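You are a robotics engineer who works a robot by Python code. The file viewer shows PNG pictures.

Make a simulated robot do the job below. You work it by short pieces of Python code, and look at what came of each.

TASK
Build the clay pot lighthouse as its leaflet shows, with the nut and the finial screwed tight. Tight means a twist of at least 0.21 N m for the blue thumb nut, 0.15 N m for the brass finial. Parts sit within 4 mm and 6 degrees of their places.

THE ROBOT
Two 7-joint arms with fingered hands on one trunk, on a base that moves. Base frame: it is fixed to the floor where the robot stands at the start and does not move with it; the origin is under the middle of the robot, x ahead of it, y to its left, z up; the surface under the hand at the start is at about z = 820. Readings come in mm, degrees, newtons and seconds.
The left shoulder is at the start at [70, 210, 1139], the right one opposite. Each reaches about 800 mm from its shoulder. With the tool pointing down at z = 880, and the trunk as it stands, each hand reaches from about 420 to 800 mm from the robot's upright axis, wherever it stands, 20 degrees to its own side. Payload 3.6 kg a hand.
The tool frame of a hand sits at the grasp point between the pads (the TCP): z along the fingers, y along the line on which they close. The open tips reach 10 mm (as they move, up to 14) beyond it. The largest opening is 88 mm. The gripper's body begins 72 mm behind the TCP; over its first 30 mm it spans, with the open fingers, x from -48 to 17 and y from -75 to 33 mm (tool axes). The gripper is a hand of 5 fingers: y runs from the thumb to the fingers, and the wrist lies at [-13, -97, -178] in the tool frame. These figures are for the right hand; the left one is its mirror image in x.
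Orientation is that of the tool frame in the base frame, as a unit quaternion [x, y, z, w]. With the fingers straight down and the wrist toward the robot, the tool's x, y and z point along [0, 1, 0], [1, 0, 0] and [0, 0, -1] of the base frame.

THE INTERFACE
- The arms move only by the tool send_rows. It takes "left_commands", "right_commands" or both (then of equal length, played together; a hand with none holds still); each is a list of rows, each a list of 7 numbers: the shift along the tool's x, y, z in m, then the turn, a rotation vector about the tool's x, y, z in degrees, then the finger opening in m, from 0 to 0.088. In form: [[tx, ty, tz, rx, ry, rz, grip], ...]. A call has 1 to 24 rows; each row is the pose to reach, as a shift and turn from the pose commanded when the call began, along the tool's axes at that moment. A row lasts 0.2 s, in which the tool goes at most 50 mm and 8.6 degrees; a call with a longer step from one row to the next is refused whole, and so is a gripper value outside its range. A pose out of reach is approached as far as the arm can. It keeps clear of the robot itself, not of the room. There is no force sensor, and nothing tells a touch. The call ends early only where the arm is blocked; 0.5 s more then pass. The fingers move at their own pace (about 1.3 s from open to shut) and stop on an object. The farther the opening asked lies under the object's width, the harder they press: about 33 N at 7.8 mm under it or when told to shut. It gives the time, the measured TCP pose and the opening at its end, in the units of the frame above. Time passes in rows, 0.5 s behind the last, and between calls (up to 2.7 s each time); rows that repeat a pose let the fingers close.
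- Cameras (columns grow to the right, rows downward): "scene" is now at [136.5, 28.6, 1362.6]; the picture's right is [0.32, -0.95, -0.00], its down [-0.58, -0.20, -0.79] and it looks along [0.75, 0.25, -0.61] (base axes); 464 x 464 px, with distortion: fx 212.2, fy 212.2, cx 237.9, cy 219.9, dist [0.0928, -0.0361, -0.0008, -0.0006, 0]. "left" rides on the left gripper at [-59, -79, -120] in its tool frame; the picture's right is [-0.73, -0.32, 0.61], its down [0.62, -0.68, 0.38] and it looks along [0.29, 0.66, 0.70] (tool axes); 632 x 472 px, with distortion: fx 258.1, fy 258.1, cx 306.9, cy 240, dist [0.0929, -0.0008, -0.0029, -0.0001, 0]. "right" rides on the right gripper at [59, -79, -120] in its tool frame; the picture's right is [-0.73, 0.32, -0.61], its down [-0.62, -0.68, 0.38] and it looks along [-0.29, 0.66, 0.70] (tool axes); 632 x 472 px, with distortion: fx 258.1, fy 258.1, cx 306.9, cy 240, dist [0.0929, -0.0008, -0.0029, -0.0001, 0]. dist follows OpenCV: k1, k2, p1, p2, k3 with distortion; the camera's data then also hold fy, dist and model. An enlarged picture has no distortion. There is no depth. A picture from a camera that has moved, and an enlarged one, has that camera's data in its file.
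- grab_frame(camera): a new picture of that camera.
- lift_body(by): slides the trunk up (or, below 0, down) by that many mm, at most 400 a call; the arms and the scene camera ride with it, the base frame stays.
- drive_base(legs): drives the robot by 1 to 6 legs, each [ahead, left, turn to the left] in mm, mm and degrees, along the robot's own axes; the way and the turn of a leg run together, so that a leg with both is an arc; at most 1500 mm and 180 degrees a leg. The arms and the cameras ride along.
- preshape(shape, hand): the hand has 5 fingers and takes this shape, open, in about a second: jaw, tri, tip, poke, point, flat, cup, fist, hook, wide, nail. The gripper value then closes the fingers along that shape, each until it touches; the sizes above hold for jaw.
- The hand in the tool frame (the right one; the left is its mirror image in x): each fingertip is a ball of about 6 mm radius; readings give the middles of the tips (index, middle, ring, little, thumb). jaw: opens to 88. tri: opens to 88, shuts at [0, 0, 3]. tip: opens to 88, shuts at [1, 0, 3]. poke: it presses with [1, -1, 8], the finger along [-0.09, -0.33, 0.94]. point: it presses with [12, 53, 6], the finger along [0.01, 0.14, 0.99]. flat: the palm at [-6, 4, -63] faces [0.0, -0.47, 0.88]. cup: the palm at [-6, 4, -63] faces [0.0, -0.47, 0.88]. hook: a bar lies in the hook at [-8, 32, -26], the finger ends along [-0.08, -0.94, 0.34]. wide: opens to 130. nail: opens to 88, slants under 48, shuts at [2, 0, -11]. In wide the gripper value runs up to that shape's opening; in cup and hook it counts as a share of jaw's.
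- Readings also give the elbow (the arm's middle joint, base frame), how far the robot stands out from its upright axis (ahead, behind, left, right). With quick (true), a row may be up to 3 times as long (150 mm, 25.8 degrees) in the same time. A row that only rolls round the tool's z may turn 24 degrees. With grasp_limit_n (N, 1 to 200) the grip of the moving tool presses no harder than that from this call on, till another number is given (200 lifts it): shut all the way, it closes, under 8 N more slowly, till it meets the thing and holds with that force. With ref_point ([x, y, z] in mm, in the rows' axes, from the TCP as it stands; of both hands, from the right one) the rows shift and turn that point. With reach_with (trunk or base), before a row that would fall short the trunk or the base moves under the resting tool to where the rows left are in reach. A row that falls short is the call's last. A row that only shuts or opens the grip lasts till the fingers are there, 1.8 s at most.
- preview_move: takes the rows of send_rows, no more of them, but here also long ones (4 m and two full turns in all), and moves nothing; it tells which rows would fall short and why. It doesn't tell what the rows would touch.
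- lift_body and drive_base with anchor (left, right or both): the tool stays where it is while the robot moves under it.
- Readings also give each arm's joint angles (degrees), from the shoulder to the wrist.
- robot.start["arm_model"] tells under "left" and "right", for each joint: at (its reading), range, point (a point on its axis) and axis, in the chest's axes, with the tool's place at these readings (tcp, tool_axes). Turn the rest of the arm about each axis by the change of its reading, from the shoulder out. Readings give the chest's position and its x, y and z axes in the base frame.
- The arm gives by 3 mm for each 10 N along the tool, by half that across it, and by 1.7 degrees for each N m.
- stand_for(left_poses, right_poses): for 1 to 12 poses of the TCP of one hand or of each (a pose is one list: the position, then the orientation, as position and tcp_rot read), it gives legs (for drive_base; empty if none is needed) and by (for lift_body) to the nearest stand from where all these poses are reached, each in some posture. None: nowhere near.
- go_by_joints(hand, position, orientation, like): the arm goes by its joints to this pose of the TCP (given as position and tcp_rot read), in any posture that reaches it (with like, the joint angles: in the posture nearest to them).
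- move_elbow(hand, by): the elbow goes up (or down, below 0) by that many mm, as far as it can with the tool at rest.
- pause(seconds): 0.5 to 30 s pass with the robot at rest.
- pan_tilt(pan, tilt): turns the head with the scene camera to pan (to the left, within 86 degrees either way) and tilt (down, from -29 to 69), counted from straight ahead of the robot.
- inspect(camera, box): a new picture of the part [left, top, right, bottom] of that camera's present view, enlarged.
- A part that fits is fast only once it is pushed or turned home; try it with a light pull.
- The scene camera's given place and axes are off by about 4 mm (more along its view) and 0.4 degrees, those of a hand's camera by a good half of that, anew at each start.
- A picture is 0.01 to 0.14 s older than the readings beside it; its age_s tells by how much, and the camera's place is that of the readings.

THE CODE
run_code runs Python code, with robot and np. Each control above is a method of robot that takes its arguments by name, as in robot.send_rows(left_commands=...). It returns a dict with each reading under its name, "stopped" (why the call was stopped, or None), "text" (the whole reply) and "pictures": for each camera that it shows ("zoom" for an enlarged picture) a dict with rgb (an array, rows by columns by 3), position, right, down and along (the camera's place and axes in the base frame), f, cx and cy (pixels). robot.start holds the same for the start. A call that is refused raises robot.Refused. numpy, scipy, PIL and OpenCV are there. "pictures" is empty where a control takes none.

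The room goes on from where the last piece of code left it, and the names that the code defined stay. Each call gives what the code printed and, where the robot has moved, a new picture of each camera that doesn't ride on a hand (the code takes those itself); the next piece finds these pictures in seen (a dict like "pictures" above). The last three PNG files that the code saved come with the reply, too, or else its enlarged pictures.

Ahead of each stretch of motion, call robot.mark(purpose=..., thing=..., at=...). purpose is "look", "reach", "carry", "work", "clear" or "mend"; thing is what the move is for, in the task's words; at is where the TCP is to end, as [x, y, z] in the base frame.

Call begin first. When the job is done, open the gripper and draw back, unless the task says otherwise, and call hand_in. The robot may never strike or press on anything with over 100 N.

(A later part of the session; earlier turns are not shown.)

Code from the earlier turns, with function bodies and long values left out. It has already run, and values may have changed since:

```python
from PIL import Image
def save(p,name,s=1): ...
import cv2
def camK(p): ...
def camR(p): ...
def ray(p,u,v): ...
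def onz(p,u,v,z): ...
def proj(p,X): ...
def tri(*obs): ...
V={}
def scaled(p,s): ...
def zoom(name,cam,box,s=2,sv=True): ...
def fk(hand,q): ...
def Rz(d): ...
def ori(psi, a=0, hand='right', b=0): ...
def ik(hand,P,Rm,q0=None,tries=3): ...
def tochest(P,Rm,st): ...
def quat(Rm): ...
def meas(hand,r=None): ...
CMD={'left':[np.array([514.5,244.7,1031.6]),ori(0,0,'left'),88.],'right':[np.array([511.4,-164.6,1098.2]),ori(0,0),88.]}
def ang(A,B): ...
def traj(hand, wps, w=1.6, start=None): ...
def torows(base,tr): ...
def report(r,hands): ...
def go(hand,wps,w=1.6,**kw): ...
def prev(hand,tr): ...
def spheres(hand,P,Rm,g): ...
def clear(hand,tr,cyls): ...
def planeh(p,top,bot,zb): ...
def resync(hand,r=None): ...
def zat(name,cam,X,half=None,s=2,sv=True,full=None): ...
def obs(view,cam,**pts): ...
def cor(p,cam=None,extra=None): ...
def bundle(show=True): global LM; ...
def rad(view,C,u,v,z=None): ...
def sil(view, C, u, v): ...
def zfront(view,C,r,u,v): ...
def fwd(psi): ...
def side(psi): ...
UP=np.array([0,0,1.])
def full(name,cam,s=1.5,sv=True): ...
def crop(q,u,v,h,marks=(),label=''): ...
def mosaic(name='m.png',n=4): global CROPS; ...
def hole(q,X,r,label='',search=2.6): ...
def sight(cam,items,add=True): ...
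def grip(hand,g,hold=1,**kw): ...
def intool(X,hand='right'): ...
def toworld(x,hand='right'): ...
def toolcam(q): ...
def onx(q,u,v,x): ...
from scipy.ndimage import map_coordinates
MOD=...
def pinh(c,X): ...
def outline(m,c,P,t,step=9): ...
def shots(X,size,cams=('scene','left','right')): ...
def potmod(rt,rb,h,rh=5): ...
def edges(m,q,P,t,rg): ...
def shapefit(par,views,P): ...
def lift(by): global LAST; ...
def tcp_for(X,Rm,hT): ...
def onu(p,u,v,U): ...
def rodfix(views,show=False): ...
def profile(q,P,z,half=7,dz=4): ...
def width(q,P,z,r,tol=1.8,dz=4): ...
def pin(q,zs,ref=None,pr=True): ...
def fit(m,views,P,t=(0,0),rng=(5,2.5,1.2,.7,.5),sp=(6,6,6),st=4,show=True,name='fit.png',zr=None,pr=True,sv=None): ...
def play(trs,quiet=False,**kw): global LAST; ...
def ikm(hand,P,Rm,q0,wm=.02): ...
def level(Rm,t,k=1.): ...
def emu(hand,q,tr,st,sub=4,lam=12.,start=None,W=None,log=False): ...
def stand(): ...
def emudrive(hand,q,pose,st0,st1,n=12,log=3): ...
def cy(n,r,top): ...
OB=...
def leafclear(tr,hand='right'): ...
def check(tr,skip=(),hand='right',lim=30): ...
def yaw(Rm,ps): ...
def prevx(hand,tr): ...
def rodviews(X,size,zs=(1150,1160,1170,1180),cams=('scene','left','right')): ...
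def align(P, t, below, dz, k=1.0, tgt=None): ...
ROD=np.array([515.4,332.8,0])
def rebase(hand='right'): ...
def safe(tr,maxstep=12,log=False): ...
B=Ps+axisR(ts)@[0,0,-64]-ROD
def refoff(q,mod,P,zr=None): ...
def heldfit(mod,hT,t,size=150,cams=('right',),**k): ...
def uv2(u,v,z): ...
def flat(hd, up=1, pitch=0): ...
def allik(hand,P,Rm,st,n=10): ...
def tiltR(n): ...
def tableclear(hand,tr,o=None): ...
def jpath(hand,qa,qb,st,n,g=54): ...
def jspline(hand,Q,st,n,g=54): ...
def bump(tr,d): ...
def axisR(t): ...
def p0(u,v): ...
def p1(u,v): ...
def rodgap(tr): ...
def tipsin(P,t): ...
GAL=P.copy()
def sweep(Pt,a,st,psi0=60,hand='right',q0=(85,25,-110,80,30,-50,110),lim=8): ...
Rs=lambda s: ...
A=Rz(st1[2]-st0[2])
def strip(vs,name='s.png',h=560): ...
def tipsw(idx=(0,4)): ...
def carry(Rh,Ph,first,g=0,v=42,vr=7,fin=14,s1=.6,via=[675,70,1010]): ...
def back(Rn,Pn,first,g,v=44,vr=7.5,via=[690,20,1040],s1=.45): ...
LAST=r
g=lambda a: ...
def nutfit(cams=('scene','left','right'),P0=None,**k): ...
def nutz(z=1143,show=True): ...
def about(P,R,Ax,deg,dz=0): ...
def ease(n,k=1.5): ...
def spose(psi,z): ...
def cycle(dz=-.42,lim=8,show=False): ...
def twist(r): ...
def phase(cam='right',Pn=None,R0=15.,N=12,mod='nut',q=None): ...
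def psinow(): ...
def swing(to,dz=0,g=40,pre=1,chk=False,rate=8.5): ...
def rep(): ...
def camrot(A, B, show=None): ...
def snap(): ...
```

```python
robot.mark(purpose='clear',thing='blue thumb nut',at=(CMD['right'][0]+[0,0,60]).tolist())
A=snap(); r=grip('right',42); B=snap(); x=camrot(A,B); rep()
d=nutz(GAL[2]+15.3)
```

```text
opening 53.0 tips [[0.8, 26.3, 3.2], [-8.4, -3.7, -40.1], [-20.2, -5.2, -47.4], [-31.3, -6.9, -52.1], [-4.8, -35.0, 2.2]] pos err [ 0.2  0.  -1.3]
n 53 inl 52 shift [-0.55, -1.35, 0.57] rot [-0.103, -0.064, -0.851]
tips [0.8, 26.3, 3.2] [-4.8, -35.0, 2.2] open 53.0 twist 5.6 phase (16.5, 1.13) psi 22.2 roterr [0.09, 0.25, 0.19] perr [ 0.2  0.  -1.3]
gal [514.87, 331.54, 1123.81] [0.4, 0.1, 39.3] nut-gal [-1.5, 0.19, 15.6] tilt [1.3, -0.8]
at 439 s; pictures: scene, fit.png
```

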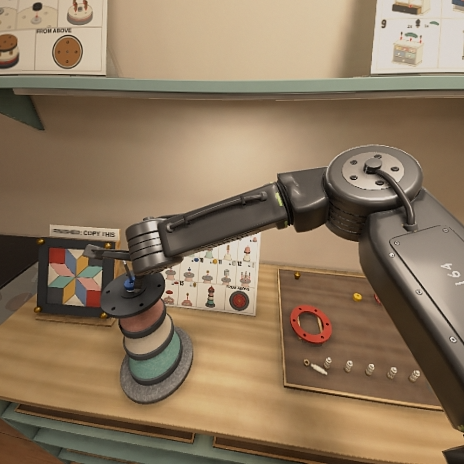

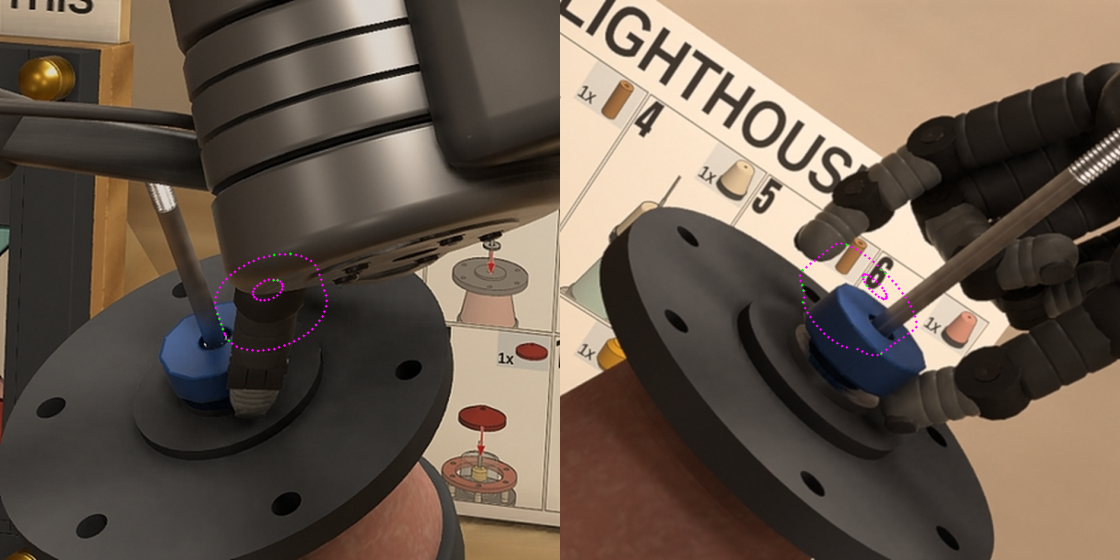

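```python
vs=shots(np.array([505,330,1010.]),480,('scene','left')); strip(vs,h=800); full('b','right',1.5); print(LAST['text'])
```

```text
time_s: 438.9
left_position: [174.5, 495.1, 1153.3]
left_tcp_rot: [0.325, 0.773, -0.33, 0.433]
left_opening: 87.6
left_shape: jaw
left_fingertips: [[-4.7, 49.0, 2.7], [9.4, 49.8, 2.8], [23.2, 49.7, 0.5], [36.4, 48.9, -15.9], [0.5, -49.6, 0.7]]
left_joint angles: [113.6, 122.8, -104.6, 106.1, 136.6, -72.1, 16.1]
left_elbow: [-171.1, 354.6, 1199.3]
right_position: [516.7, 331.3, 1135.9]
right_tcp_rot: [0.544, 0.812, 0.123, -0.171]
right_opening: 53.0
right_shape: tip
right_fingertips: [[0.8, 26.3, 3.2], [-8.4, -3.7, -40.1], [-20.2, -5.2, -47.4], [-31.3, -6.9, -52.1], [-4.8, -35.0, 2.2]]
right_joint angles: [112.8, 7.9, -109.2, 99.0, 64.2, -58.6, 120.2]
right_elbow: [541.2, -55.2, 1373.7]
right joints allow a turn about the tool's z of: [80.0, -150.0]
trunk travel left (down, up): [-800.0, 140.0]
robot x, y, heading: [122.4, -38.1, 29.7]
stands out: [571.0, 267.0, 654.0, 281.0]
chest position: [122.2, -34.9, 1262.6]
chest axes: [[0.8676, 0.4973, -0.0021], [-0.4973, 0.8676, -0.002], [0.0009, 0.0028, 1.0]]
head pan, tilt: [-11.9, 31.9]
at 439 s; pictures: s.png, b.png
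```

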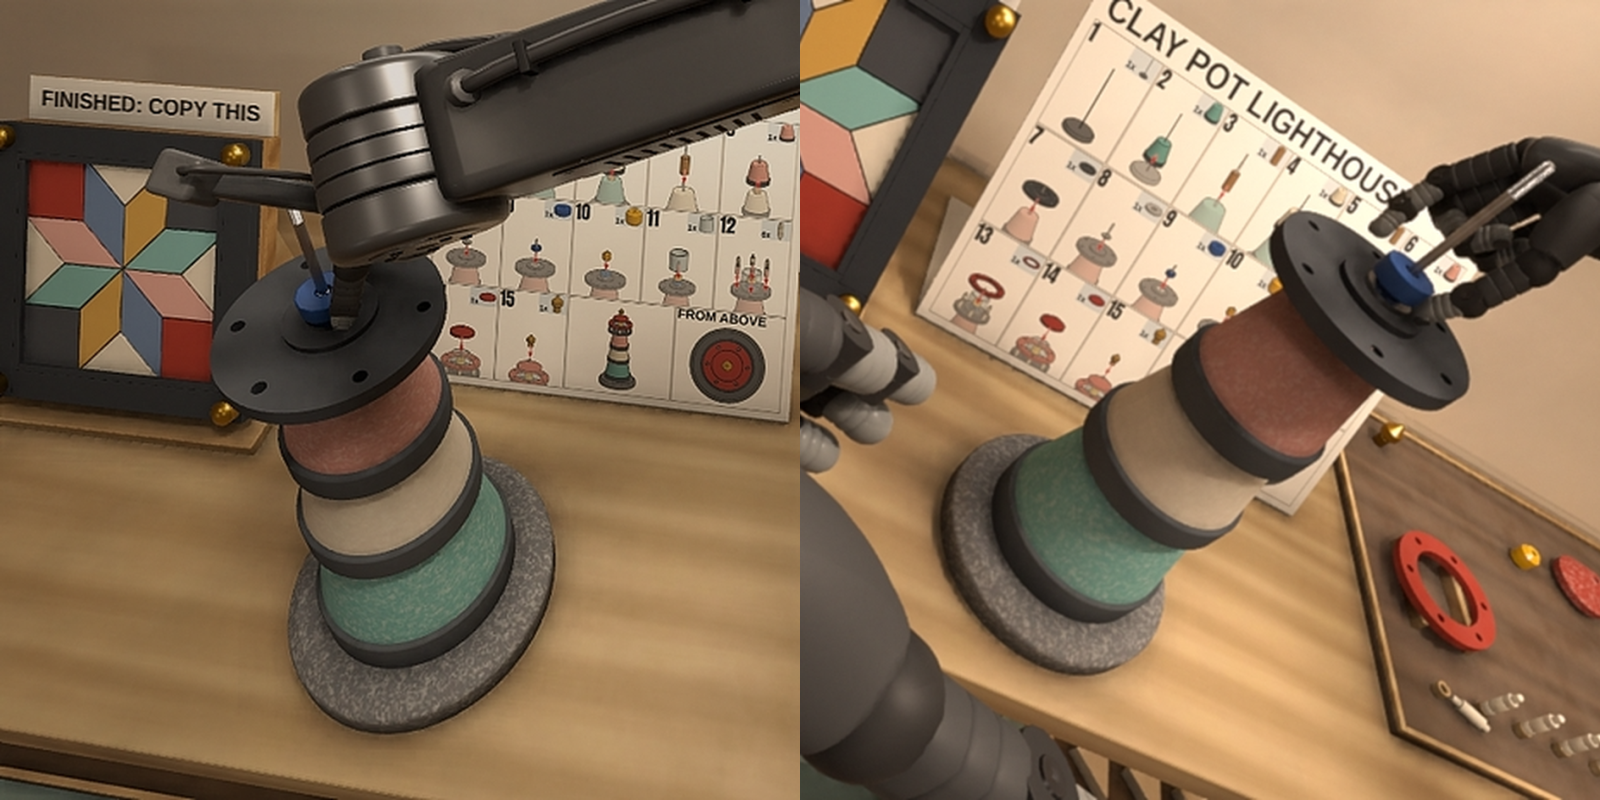

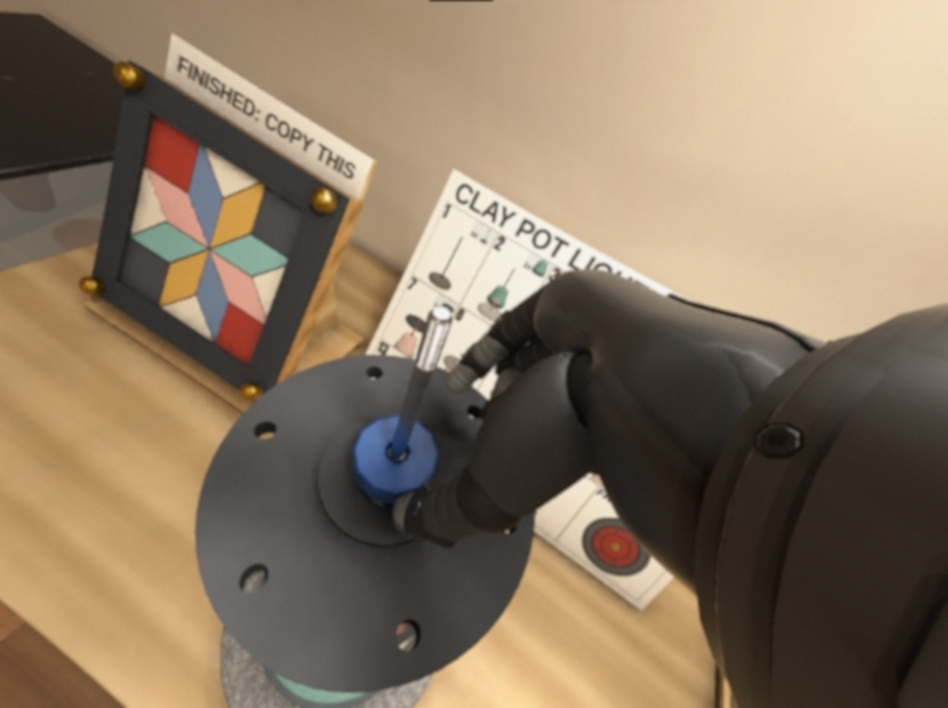

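```python
q=robot.grab_frame(camera='right')['pictures']['right']; q['cam']='right'
g0=np.array([497,334,1124.])
vs=shots(g0,170,('scene','left','right'))
best=None
for dx,dy in ((0,0),(-4,4),(0,6),(4,2)):
  for yw in (10,25,55):
    P,t=fit('gal',vs,g0+[dx,dy,0],(0,0,yw),rng=(8,5,2.5,1.2,.7,.5),st=6,show=False,pr=True)
    break
```

```text
fit [491.65, 331.61, 1123.11] tilt [0.0, 0.05, 4.2] ['scene 244/450 [-0.4  0.7  0.5]', 'left 186/408 [ 0.6 -0.2 -0.8]', 'right 219/518 [-0.1 -0.2  0.1]']
fit [491.61, 331.64, 1123.13] tilt [-0.01, 0.06, 4.19] ['scene 243/450 [-0.4  0.7  0.5]', 'left 194/408 [ 0.6 -0.3 -0.8]', 'right 212/518 [-0.1 -0.2  0.1]']
fit [496.61, 339.51, 1123.74] tilt [-1.03, -0.68, 7.9] ['scene 90/438 [ 0.2 -1.   0.1]', 'left 40/407 [0.7 1.2 0.4]', 'right 19/520 [-0.4 -0.1 -0.3]']
fit [497.8, 336.55, 1124.49] tilt [-2.99, -1.46, 2.9] ['scene 82/437 [-0.9  0.4 -0.1]', 'left 42/403 [ 0.2 -0.2  0.5]', 'right 36/520 [ 0.2 -0.1 -0.2]']
at 439 s; pictures: 1191_zoom.png, 1193_zoom.png, 1195_zoom.png
```

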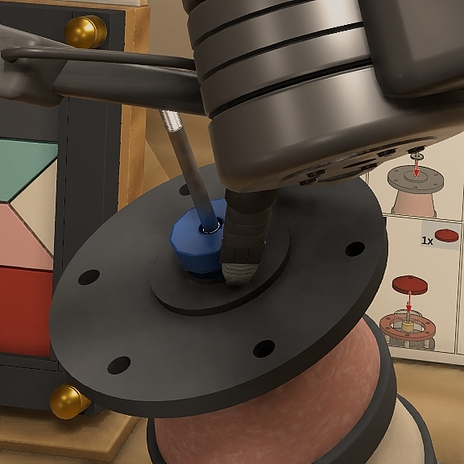

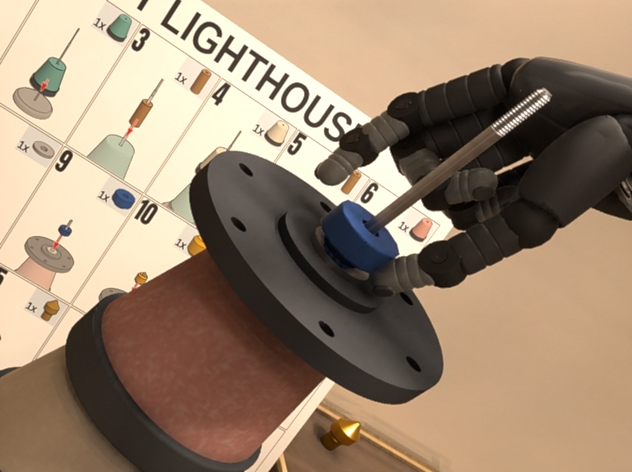

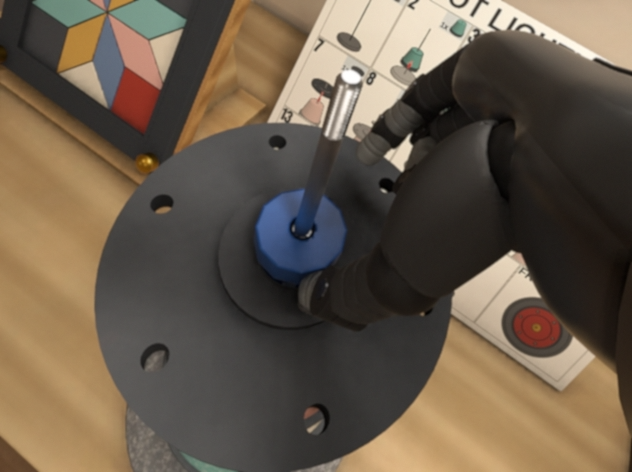

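```python
g1=np.array([491.6,331.6,1123.1])
def galfit(g,yw,show=True,cams=('scene','left','right')):
    vs=shots(g,150,cams); return fit('gal',vs,g,(0,0,yw),rng=(5,2.5,1.2,.7,.5),st=6,show=show)
P,t=galfit(g1,4.2,False)
r=robot.pause(seconds=.5); LAST=r; print(r['right_opening'],r['right_fingertips'],r['right_position'])
P,t=galfit(g1,4.2)
strip(shots(g1+12*UP,50),h=560)
```

```text
fit [491.55, 331.59, 1123.15] tilt [-0.02, 0.1, 4.24] ['scene 244/503 [-0.4  0.7  0.5]', 'left 212/461 [ 0.5 -0.2 -0.8]', 'right 197/560 [-0.1 -0.2  0.2]']
46.1 [[0.8, 26.3, 3.2], [-8.4, -3.7, -40.1], [-20.2, -5.2, -47.4], [-31.3, -6.9, -52.1], [-1.4, -32.2, 2.2]] [514.3, 328.6, 1136.4]
fit [491.17, 331.65, 1123.31] tilt [-0.03, 0.03, 4.19] ['scene 252/503 [-0.3  0.9  0.4]', 'left 217/461 [ 0.5 -0.4 -0.6]', 'right 192/561 [-0.1 -0.2  0.1]']
at 440 s; pictures: scene, fit.png, s.png
```

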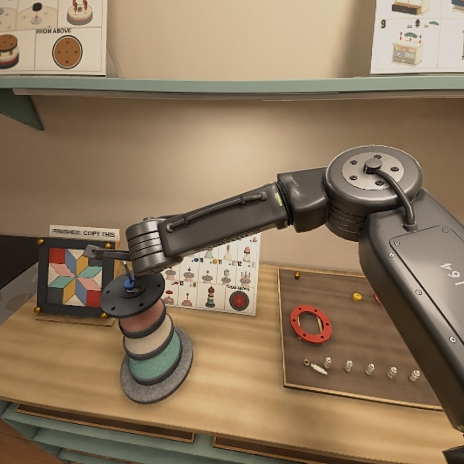

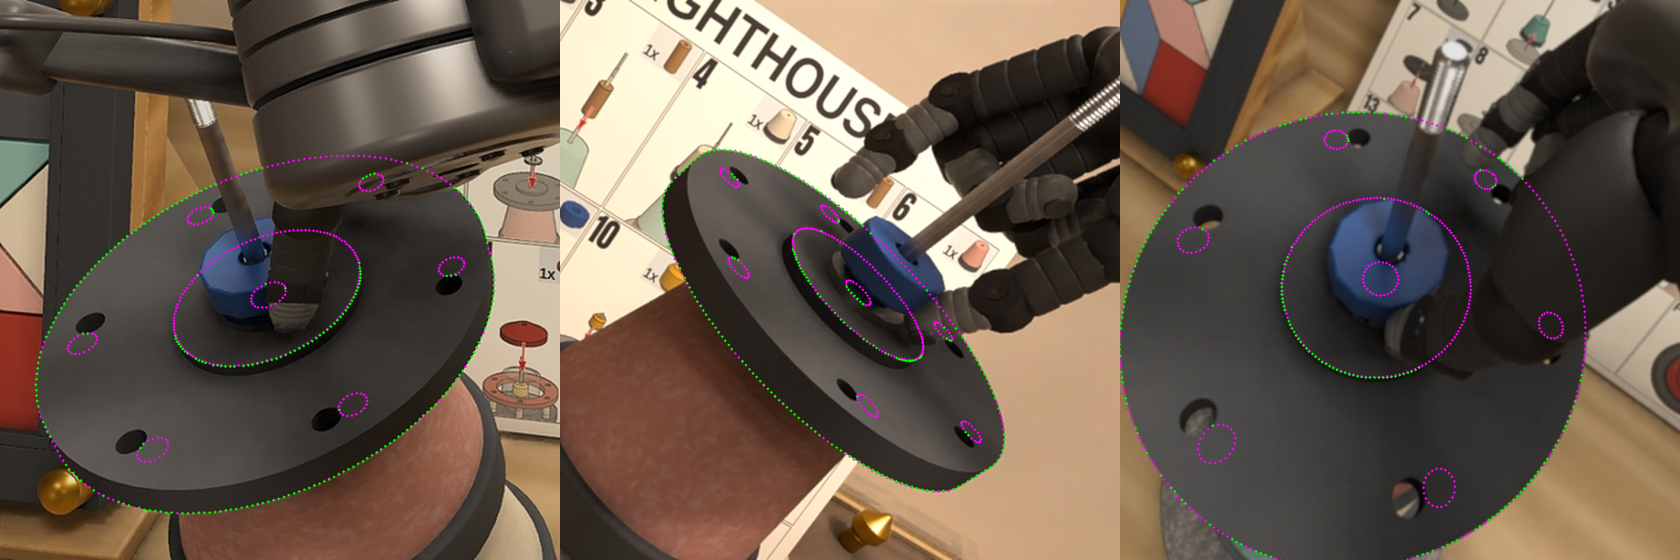

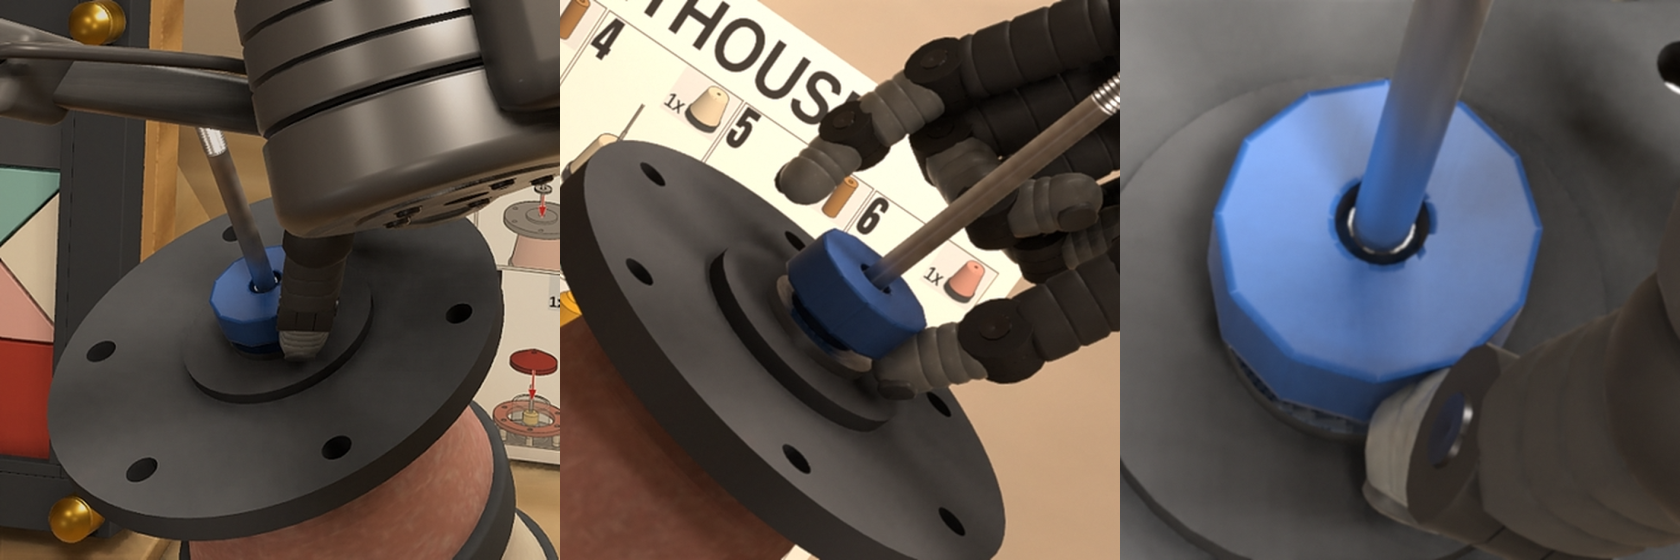

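```python
ROD_OLD=ROD.copy(); ROD=np.array([491.5,331.6,0.]) if len(ROD)==3 else None; print(ROD_OLD)
def setrod(x,y):
    global ROD
    ROD=np.array([x,y,0.])
    for k in('rod','tower','tower2','tower3','gal','boss'): OB[k]=(x,y)+tuple(OB[k][2:])
setrod(491.5,331.6)
LAMP=np.array([886.5,-227.4,849.5]); Pc,Rc,_=CMD['right']; d=Rz(-75)@[1,0,0]
for psi in (-25,-5):
    Rl=ori(psi,20)
    tr=traj('right',back(Rl,LAMP+[-10,0,55],[(Pc+d*10+Rc[:,1]*-3+2*UP,Rc,52,6),(Pc+d*30+22*UP,Rc,52,16),(Pc+d*85+50*UP,Rc,50,30)],44,via=[700,30,1040]),w=1.8)
    check(tr[3:],lim=50); safe(tr,14,log=6)
```

```text
[515.4 332.8   0. ]
near: {'roof': 49, 'lamp': 44, 'rod': 24, 'tower3': 35, 'gal': 20, 'boss': 22} leaflet/wall (69, 106) floor 62
   [ 113.    8. -109.  100.   64.  -59.  120.] err 0 step 0 [ 543.  -60. 1374.]
   [ 120.   26. -109.  115.   68.  -60.  116.] err 0 step 5 [ 560. -154. 1399.]
   [ 113.   56. -125.  122.   46.  -55.  117.] err 0 step 5 [ 563. -306. 1321.]
   [ 103.   71. -134.   99.   40.  -38.  113.] err 0 step 6 [ 531. -373. 1271.]
   [  93.   65. -137.   73.   48.  -23.  112.] err 0 step 3 [ 547. -350. 1251.]
emu step 8.1 err 0.0 end [  93.   65. -137.   73.   48.  -23.  112.]
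23 rows; every row is in reach
near: {'lamp': 43, 'rod': 24, 'tower3': 35, 'gal': 20, 'boss': 22} leaflet/wall (66, 100) floor 62
   [ 113.    8. -109.  100.   64.  -59.  120.] err 0 step 0 [ 543.  -60. 1374.]
   [ 120.   26. -109.  115.   68.  -59.  116.] err 0 step 5 [ 560. -155. 1398.]
   [ 113.   58. -126.  121.   48.  -49.  107.] err 0 step 5 [ 559. -317. 1317.]
   [ 106.   72. -137.   94.   53.  -23.   87.] err 0 step 7 [ 527. -378. 1273.]
   [  88.   67. -131.   64.  109.  -11.   33.] err 0 step 9 [ 542. -355. 1239.]
emu step 29.4 err 0.0 end [  88.   67. -131.   64.  109.  -11.   33.]
23 rows; every row is in reach
Traceback (most recent call last):
  File "code164", line 11, in <module>
    check(tr[3:],lim=50); safe(tr,14,log=6)
                          ~~~~^^^^^^^^^^^^^
  File "code68", line 3, in safe
    o=emu('right',LAST['right_joint angles'],tr,stand(),log=log); a,b=max(x[2] for x in o),max(x[1] for x in o); print('emu step %.1f err %.1f end'%(a,b),o[-1][0].round()); prevx('right',tr); assert a<maxstep and b<2
                                                                                                                                                                                                       ^^^^^^^^^^^^^^^^^
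AssertionError
at 440 s; pictures: scene
```

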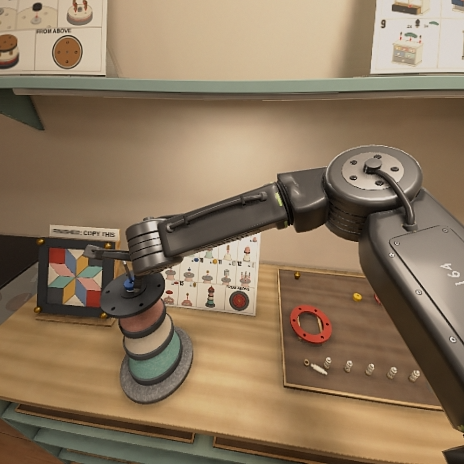

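```python
robot.mark(purpose='clear',thing='blue thumb nut',at=(Pc+d*85+50*UP).tolist())
tr=traj('right',[(Pc+d*10+Rc[:,1]*-3+2*UP,Rc,52,6),(Pc+d*30+22*UP,Rc,52,16),(Pc+d*85+50*UP,Rc,50,30)],w=1.6); safe(tr); r=play({'right':tr})
P,t=galfit(g1,56)
import os,glob; print(sorted(glob.glob('*.png'),key=os.path.getmtime)[-60:])
```

```text
emu step 4.1 err 0.0 end [ 120.   24. -108.  113.   69.  -60.  115.]
8 rows; every row is in reach
right t 441.8 pos [ 536.5  249.3 1188.5] err [-2.   0.1  1.3] rot err [-0.08, 0.23, 0.1] open 50.0 q [121.0, 23.8, -108.3, 113.3, 69.7, -59.8, 115.7] elb [556.4, -145.5, 1407.1]
stopped: None | chest [121.2, -34.6, 1264.0] base [122.4, -37.9, 29.7]
fit [491.84, 332.64, 1123.53] tilt [-0.05, 0.08, 55.9] ['scene 348/493 [-0.7  0.4 -0.2]', 'left 293/458 [ 1.1  0.7 -1. ]', 'right 283/508 [-0.3 -0.6  0.7]']
['s1.png', 's2.png', 'r1.png', 'r2.png', 's3.png', 'l1.png', 'rodL.png', 'rodS.png', 'footL.png', 'footS.png', 'g0.png', 'rodS2.png', 't1.png', 't2.png', 'h1.png', 'h2.png', 't3.png', 'e.png', 'f.png', 'gz.png', 'd.png', 'rod.png', 'm.png', 'd1.png', 'd2.png', 'e1.png', 'e2.png', 'a.png.png', 'b.png.png', 'c.png.png', 'c.png', 'a.png', 'b.png', 's.png', 'fit.png']
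at 442 s; pictures: scene, fit.png
```

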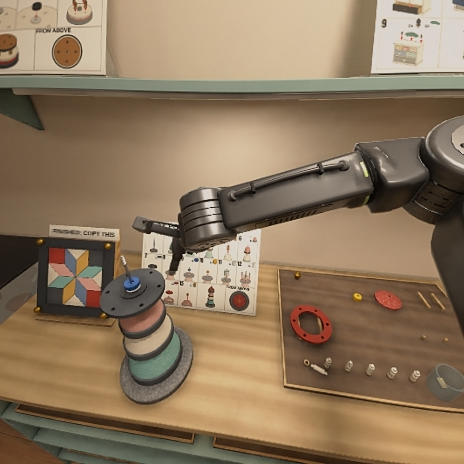

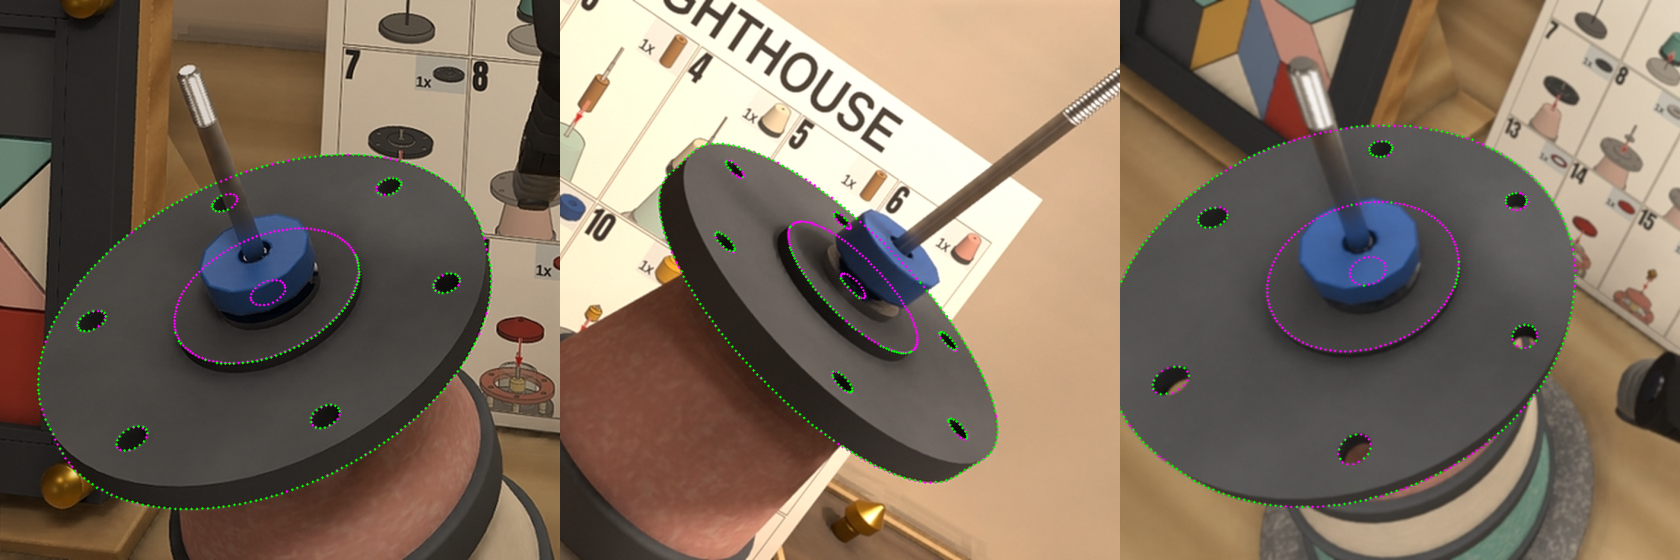

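```python
GAL=P.copy(); HY=t[2]; setrod(492.0,332.8)
print('nut phase',phase(),phase('scene')); d=nutz(1139.5,False)
print([(k,v['rgb'].shape,v.get('cam')) for k,v in V.items()])
```

```text
nut phase (16.0, 1.53) (15.5, 1.09)
gal [492.03, 333.21, 1122.96] [-0.1, 0.1, 41.3] nut-gal [0.62, 0.69, 16.55] tilt [-0.1, 0.7]
[('s1', (928, 928, 3), 'scene'), ('s2', (928, 928, 3), 'scene'), ('r1', (944, 1264, 3), 'right'), ('r2', (944, 1264, 3), 'right'), ('s3', (928, 928, 3), 'scene'), ('l1', (944, 1264, 3), None), ('a', (1160, 1160, 3), 'scene'), ('rodL', (944, 1264, 3), 'left'), ('rodS', (928, 928, 3), 'scene'), ('footL', (944, 1264, 3), 'left'), ('footS', (928, 928, 3), 'scene'), ('g0', (708, 948, 3), None), ('rodS2', (928, 928, 3), 'scene'), ('footS2', (928, 928, 3), 'scene'), ('rodL2', (944, 1264, 3), 'left'), ('t1', (928, 928, 3), 'scene'), ('t2', (928, 928, 3), 'scene'), ('h1', (944, 1264, 3), 'right'), ('h2', (944, 1264, 3), 'right'), ('t3', (928, 928, 3), 'scene'), ('gz', (944, 1264, 3), 'right'), ('b', (708, 948, 3), 'right'), ('c', (708, 948, 3), 'left'), ('d', (928, 928, 3), 'scene'), ('e', (944, 1264, 3), 'right'), ('f', (944, 1264, 3), 'left'), ('_scene', (928, 928, 3), 'scene'), ('_right', (944, 1264, 3), 'right'), ('_left', (944, 1264, 3), 'left'), ('tip_scene', (928, 928, 3), 'scene'), ('tip_left', (944, 1264, 3), 'left'), ('tip_right', (944, 1264, 3), 'right'), ('fz', (944, 1264, 3), 'right'), ('d1', (928, 928, 3), 'scene'), ('d2', (944, 1264, 3), 'left'), ('e1', (928, 928, 3), 'scene'), ('e2', (944, 1264, 3), 'left'), ('a.png', (928, 928, 3), 'scene'), ('b.png', (708, 948, 3), 'right'), ('c.png', (708, 948, 3), 'left')]
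at 442 s; pictures: 1231_zoom.png, 1233_zoom.png, 1235_zoom.png
```

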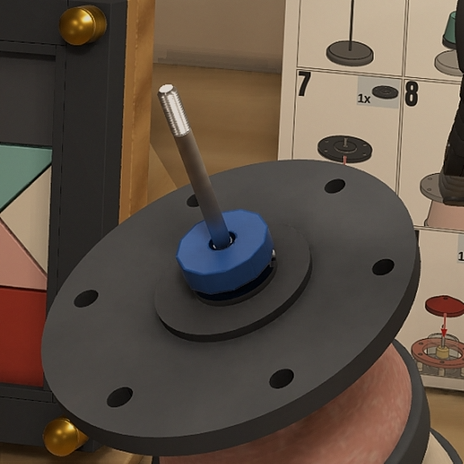

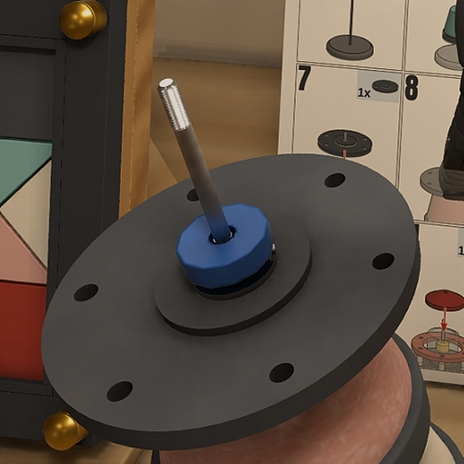

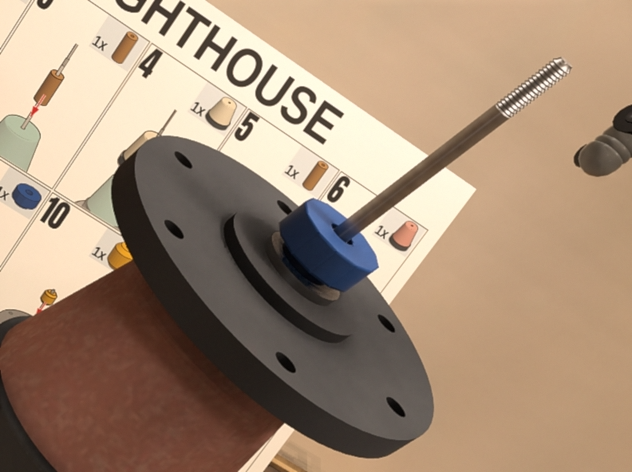

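```python
def unwrap(q,C,z,r0,r1):
    c=cor(q); th=np.radians(np.arange(0,360,.5)); rr=np.arange(r0,r1,.5)
    X_=np.stack([C[0]+np.outer(rr,np.cos(th)),C[1]+np.outer(rr,np.sin(th)),np.full((len(rr),len(th)),z)],-1); uv=pinh(c,X_.reshape(-1,3))
    return np.stack([map_coordinates(q['rgb'][...,k],[uv[:,1],uv[:,0]],order=1) for k in range(3)],-1).reshape(len(rr),len(th),3)
new=shots(ROD+835*UP,190,('scene','left')); strip([V['footL'],V['footS'],new[1],new[0]],h=450)
U=[unwrap(q,C,838,50,80) for q,C in ((V['footL'],ROD_OLD),(new[1],ROD),(V['footS'],ROD_OLD),(new[0],ROD))]
Image.fromarray(cv2.resize(np.vstack(U),None,fx=2.4,fy=2.4,interpolation=cv2.INTER_CUBIC)).save('a.png')
```

```text
at 442 s; pictures: s.png, a.png
```

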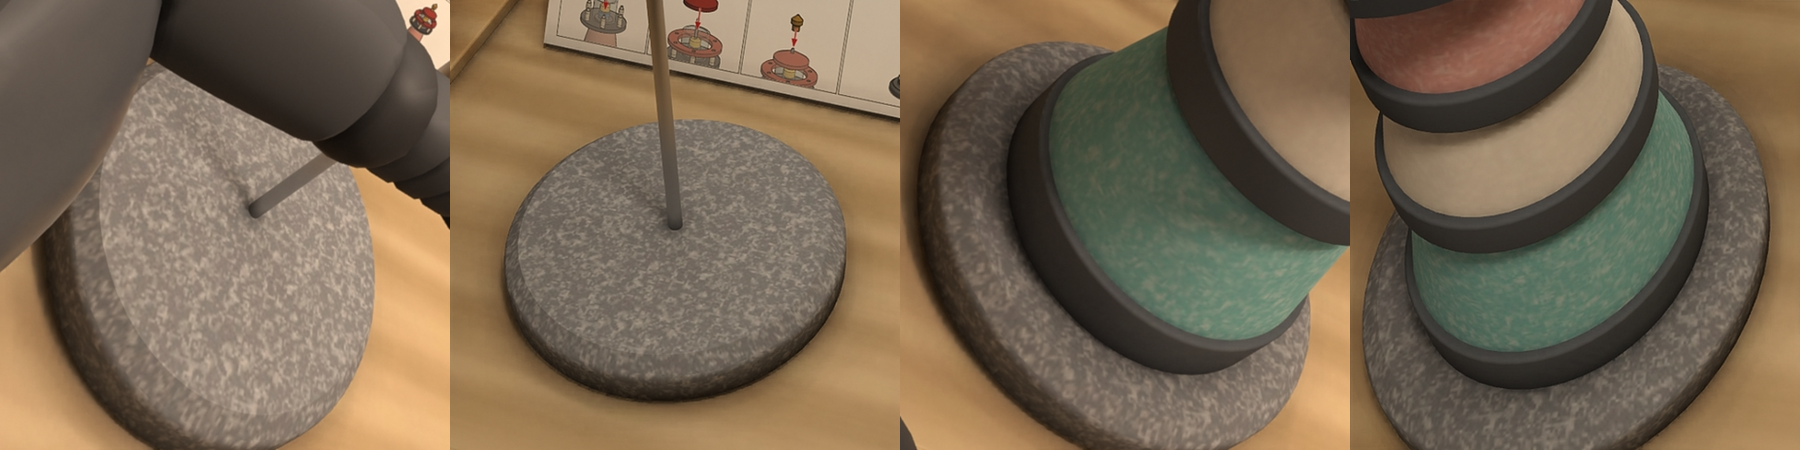

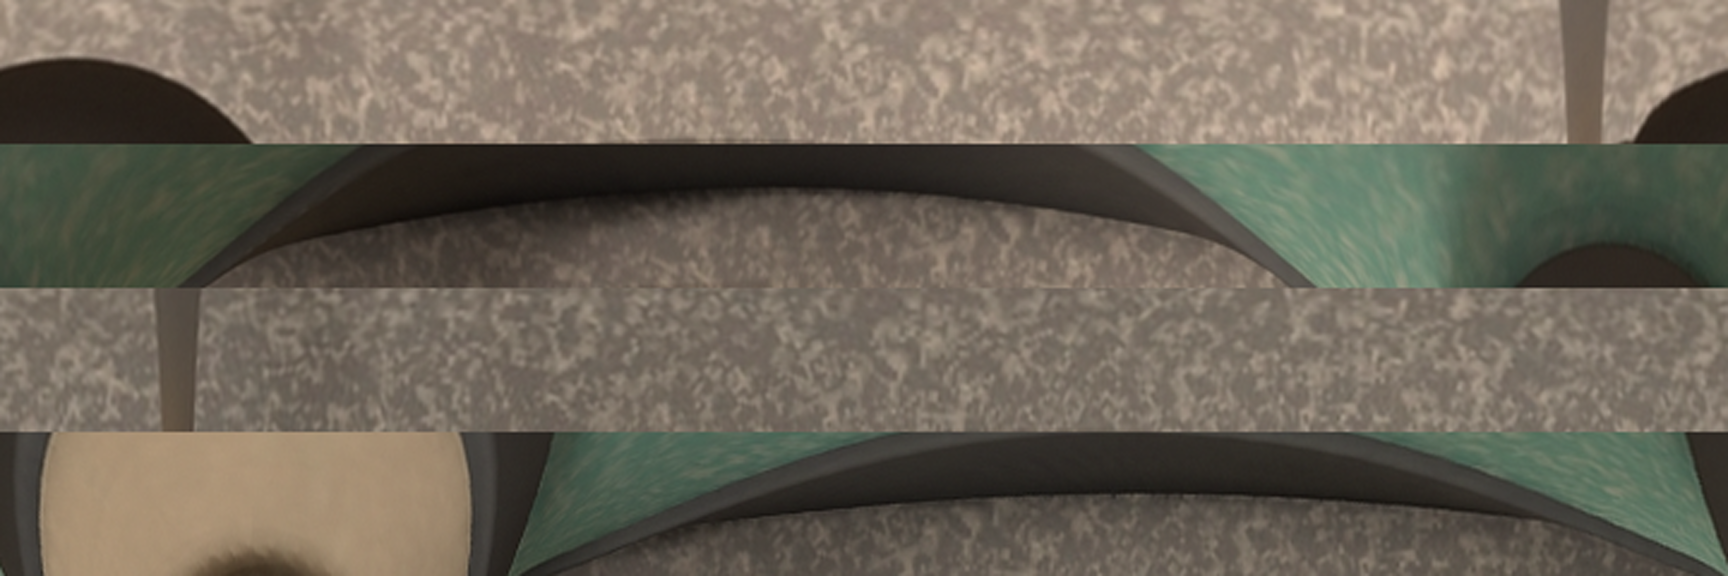

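```python
def hp(u): g=u.astype(np.float32).mean(2); return g-cv2.GaussianBlur(g,(0,0),5)
for z in (840,842,844,846,848):
    a=hp(unwrap(V['footS'],ROD_OLD,z,70,82)); b=hp(unwrap(new[0],ROD,z,70,82)); seg=slice(380,600)
    cc=np.array([np.corrcoef(np.roll(a,k,1)[:,seg].ravel(),b[:,seg].ravel())[0,1] for k in range(-360,360)]); print(z,(np.argmax(cc)-360)/2,cc.max().round(2))
```

```text
840 13.0 0.19
842 13.5 0.28
844 14.0 0.49
846 14.0 0.78
848 14.5 0.81
at 442 s; pictures: none, as the robot has not moved
```

```python
Rl=ori(-30,20)
tr=traj('right',back(Rl,LAMP+[-4,-4,32],[],42,via=[720,20,1030],s1=.5),w=2); check(tr,lim=50); safe(tr,14,log=6)
robot.mark(purpose='reach',thing='yellow lamp bead',at=LAMP.tolist())
r=play({'right':tr})
vs=shots(LAMP-8*UP,60); strip(vs)
```

```text
near: {'roof': 27, 'lamp': 24} leaflet/wall (63, 104) floor 39
   [ 121.   25. -109.  114.   69.  -60.  116.] err 0 step 1 [ 557. -154. 1405.]
   [ 114.   52. -125.  121.   48.  -58.  121.] err 0 step 4 [ 568. -288. 1332.]
   [ 103.   68. -134.  101.   37.  -43.  120.] err 0 step 5 [ 541. -359. 1275.]
   [  89.   62. -136.   69.   45.  -24.  122.] err 0 step 3 [ 556. -333. 1240.]
emu step 8.4 err 0.0 end [  89.   62. -136.   69.   45.  -24.  122.]
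18 rows; every row is in reach
right t 446.7 pos [ 881.5 -230.7  879.6] err [-1.   0.7 -1.9] rot err [0.03, -0.08, 0.2] open 41.8 q [78.6, 64.3, -119.8, 68.2, 44.1, -27.5, 114.4] elb [549.6, -343.6, 1222.7]
stopped: None | chest [122.9, -36.5, 1265.5] base [122.4, -37.8, 29.7]
at 447 s; pictures: scene, s.png
```

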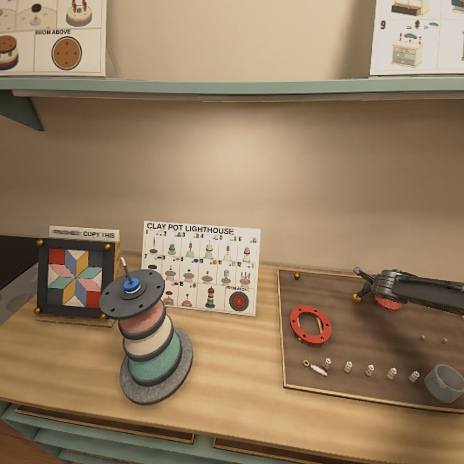

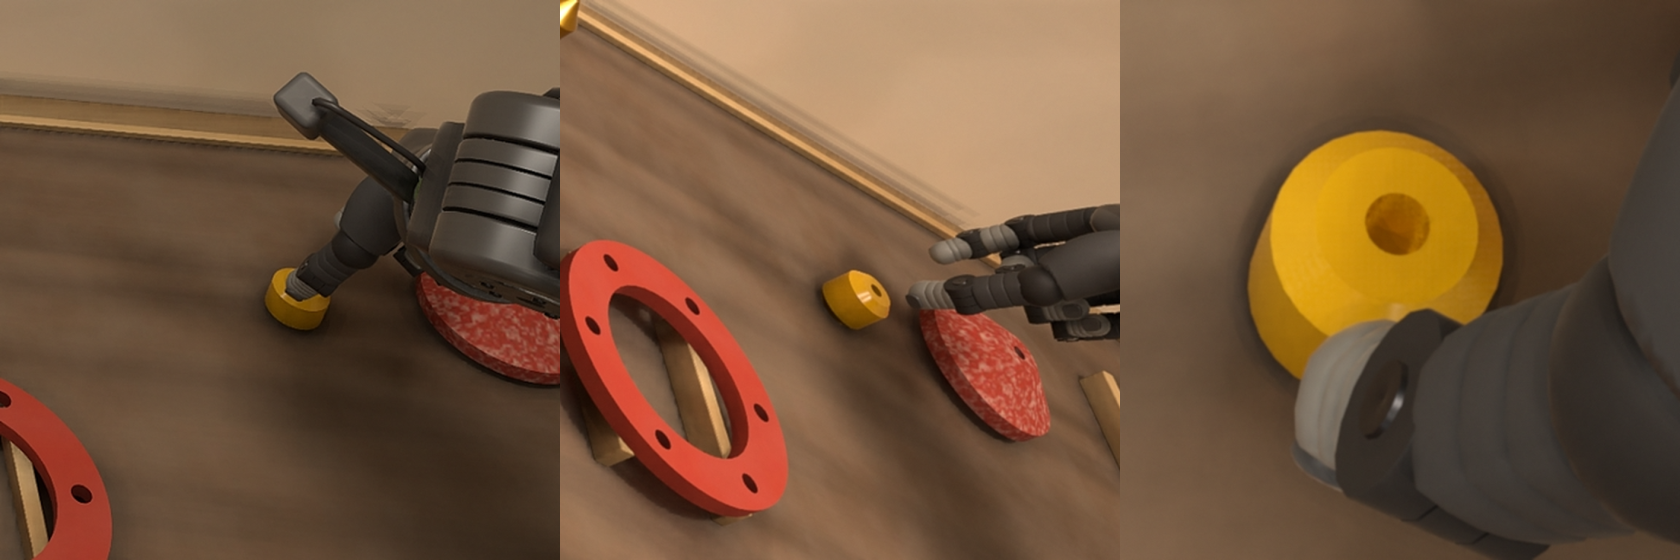

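```python
MOD['lamp']=dict(pieces=[[(9,0),(13,-4),(13,-20)]],circ=[(3.5,0),(9,0)])
P,t=fit('lamp',vs,LAMP,(0,0),st=.5); print(P-np.mean(tipsw(),0))
```

```text
fit [886.19, -228.24, 850.63] tilt [-0.21, -0.08] ['scene 28/76 [ 0.5 -0.8  0.4]', 'left 23/75 [-1.5 -1.9  0.5]', 'right 225/352 [ 0.1  0.5 -0.2]']
[  4.2   1.9 -25.5]
at 447 s; pictures: fit.png
```

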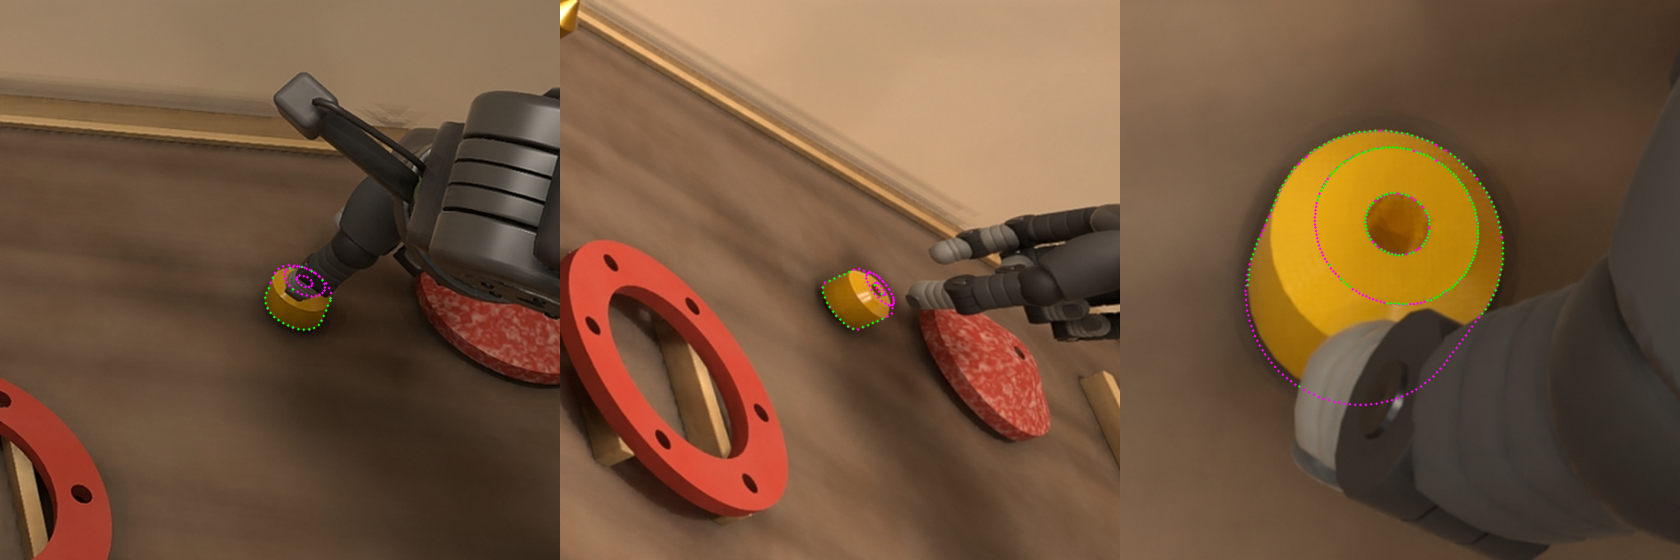

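```python
X_,e=tri((cor(vs[1]),*p1(877,290)),(cor(vs[2]),*p1(1398-560,224))); print(X_,e)
for r_,h_ in ((13,18),(13.5,18),(13,19)):
    k=r_/13; MOD['lamp']=dict(pieces=[[(9*k,0),(r_,-4),(r_,-h_)]],circ=[(3.5*k,0),(9*k,0)])
    P,t=fit('lamp',vs,X_,(0,0),st=.5,show=(r_,h_)==(13,18))
```

```text
[ 885.3 -228.9  850.2] [1.5, 1.5]
fit [885.89, -228.1, 850.42] tilt [-0.04, -0.05] ['scene 33/75 [-0.3 -0.5 -0.3]', 'left 60/74 [-1.9 -1.4 -0.8]', 'right 248/350 [0.4 0.4 0.2]']
fit [888.59, -229.89, 845.66] tilt [0.08, 0.44] ['scene 17/77 [ 0.8 -0.8  1. ]', 'left 46/75 [-1.2 -2.5  2.2]', 'right 254/351 [ 0.1  0.6 -0.7]']
fit [886.26, -228.33, 850.01] tilt [-0.18, -0.2] ['scene 30/75 [ 0.2 -0.6  0.3]', 'left 51/74 [-1.7 -1.7 -0.6]', 'right 249/351 [0.3 0.4 0. ]']
at 447 s; pictures: fit.png
```

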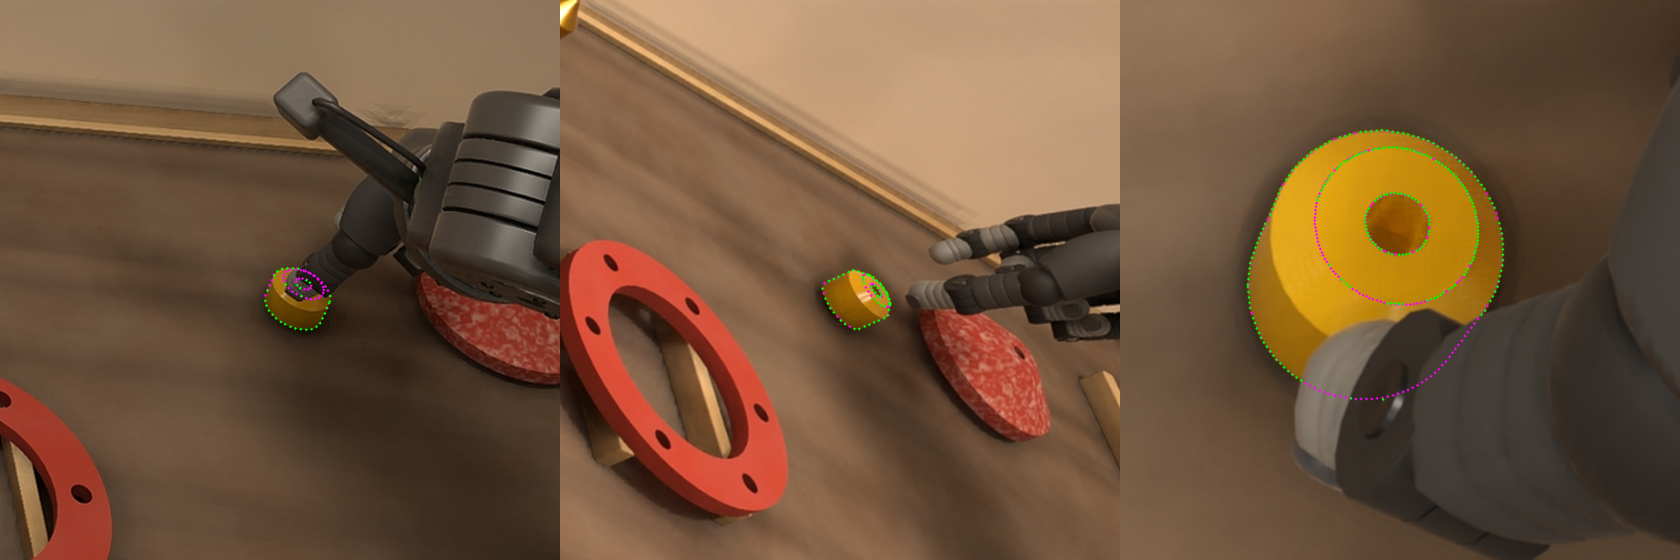

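```python
MOD['lamp']=dict(pieces=[[(9,0),(13,-4),(13,-18),(9,-22)]],circ=[(3.5,0),(9,0)])
LAMP=np.array([885.9,-228.1,850.2]); dlt=LAMP-10.5*UP-np.mean(tipsw(),0); Pc=CMD['right'][0]+dlt
r=play({'right':traj('right',[(Pc+20*UP,Rl,40,12),(Pc,Rl,38,8)])}); print(np.mean(tipsw(),0)-LAMP)
e=LAMP-10.5*UP-np.mean(tipsw(),0)
assert np.abs(e).max()<2.5
r=grip('right',0,hold=1,grasp_limit_n=8); print(np.mean(tipsw(),0)-LAMP)
robot.mark(purpose='carry',thing='yellow lamp bead',at=[ROD[0],ROD[1],1152])
r=play({'right':traj('right',[(Pc+[0,0,15],Rl,0,8),(Pc+[-10,8,50],Rl,0,18)])}); print(r['right_fingertips'])
hT=intool(np.mean(tipsw(),0)+10.5*UP)
P,t=heldfit('lamp',hT,(0,0),70,('scene','left','right'),st=8)
```

```text
right t 448.4 pos [ 885.9 -229.6  843.3] err [-0.5 -0.2 -1.7] rot err [0.03, -0.08, 0.2] open 39.0 q [71.8, 59.3, -118.1, 60.0, 42.6, -23.1, 117.8] elb [555.0, -318.8, 1196.5]
stopped: None | chest [122.9, -36.5, 1265.5] base [122.4, -37.8, 29.7]
[-0.1 -0.8 -9.3]
opening 20.4 tips [[0.9, 14.4, 3.6], [-6.8, -2.7, -43.2], [-21.6, -6.1, -48.5], [-29.6, -6.7, -54.5], [0.3, -18.2, 2.0]] pos err [-0.4 -0.1 -1.7]
[-0.8  0.9 -9.3]
right t 451.7 pos [ 875.2 -220.   893.8] err [-1.2  1.4 -1.2] rot err [-0.19, 0.34, 0.09] open 18.8 q [82.4, 65.8, -121.0, 73.0, 44.1, -31.3, 114.3] elb [548.4, -346.3, 1231.2]
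stopped: None | chest [121.9, -36.7, 1265.1] base [122.4, -37.8, 29.7]
[[0.3, 14.8, 2.4], [-7.8, -2.2, -49.2], [-21.2, -3.7, -55.3], [-30.7, -5.5, -59.2], [-0.1, -17.2, 1.5]]
fit [875.53, -218.85, 900.77] tilt [0.75, 0.9] ['scene 35/77 [-0.5 -0.3 -0.2]', 'left 18/78 [-0.5 -0.9  0.6]', 'right 223/294 [ 0.2  0.2 -0.1]']
in tool [ 3.4 -0.3 -6.2]
at 452 s; pictures: scene, fit.png
```

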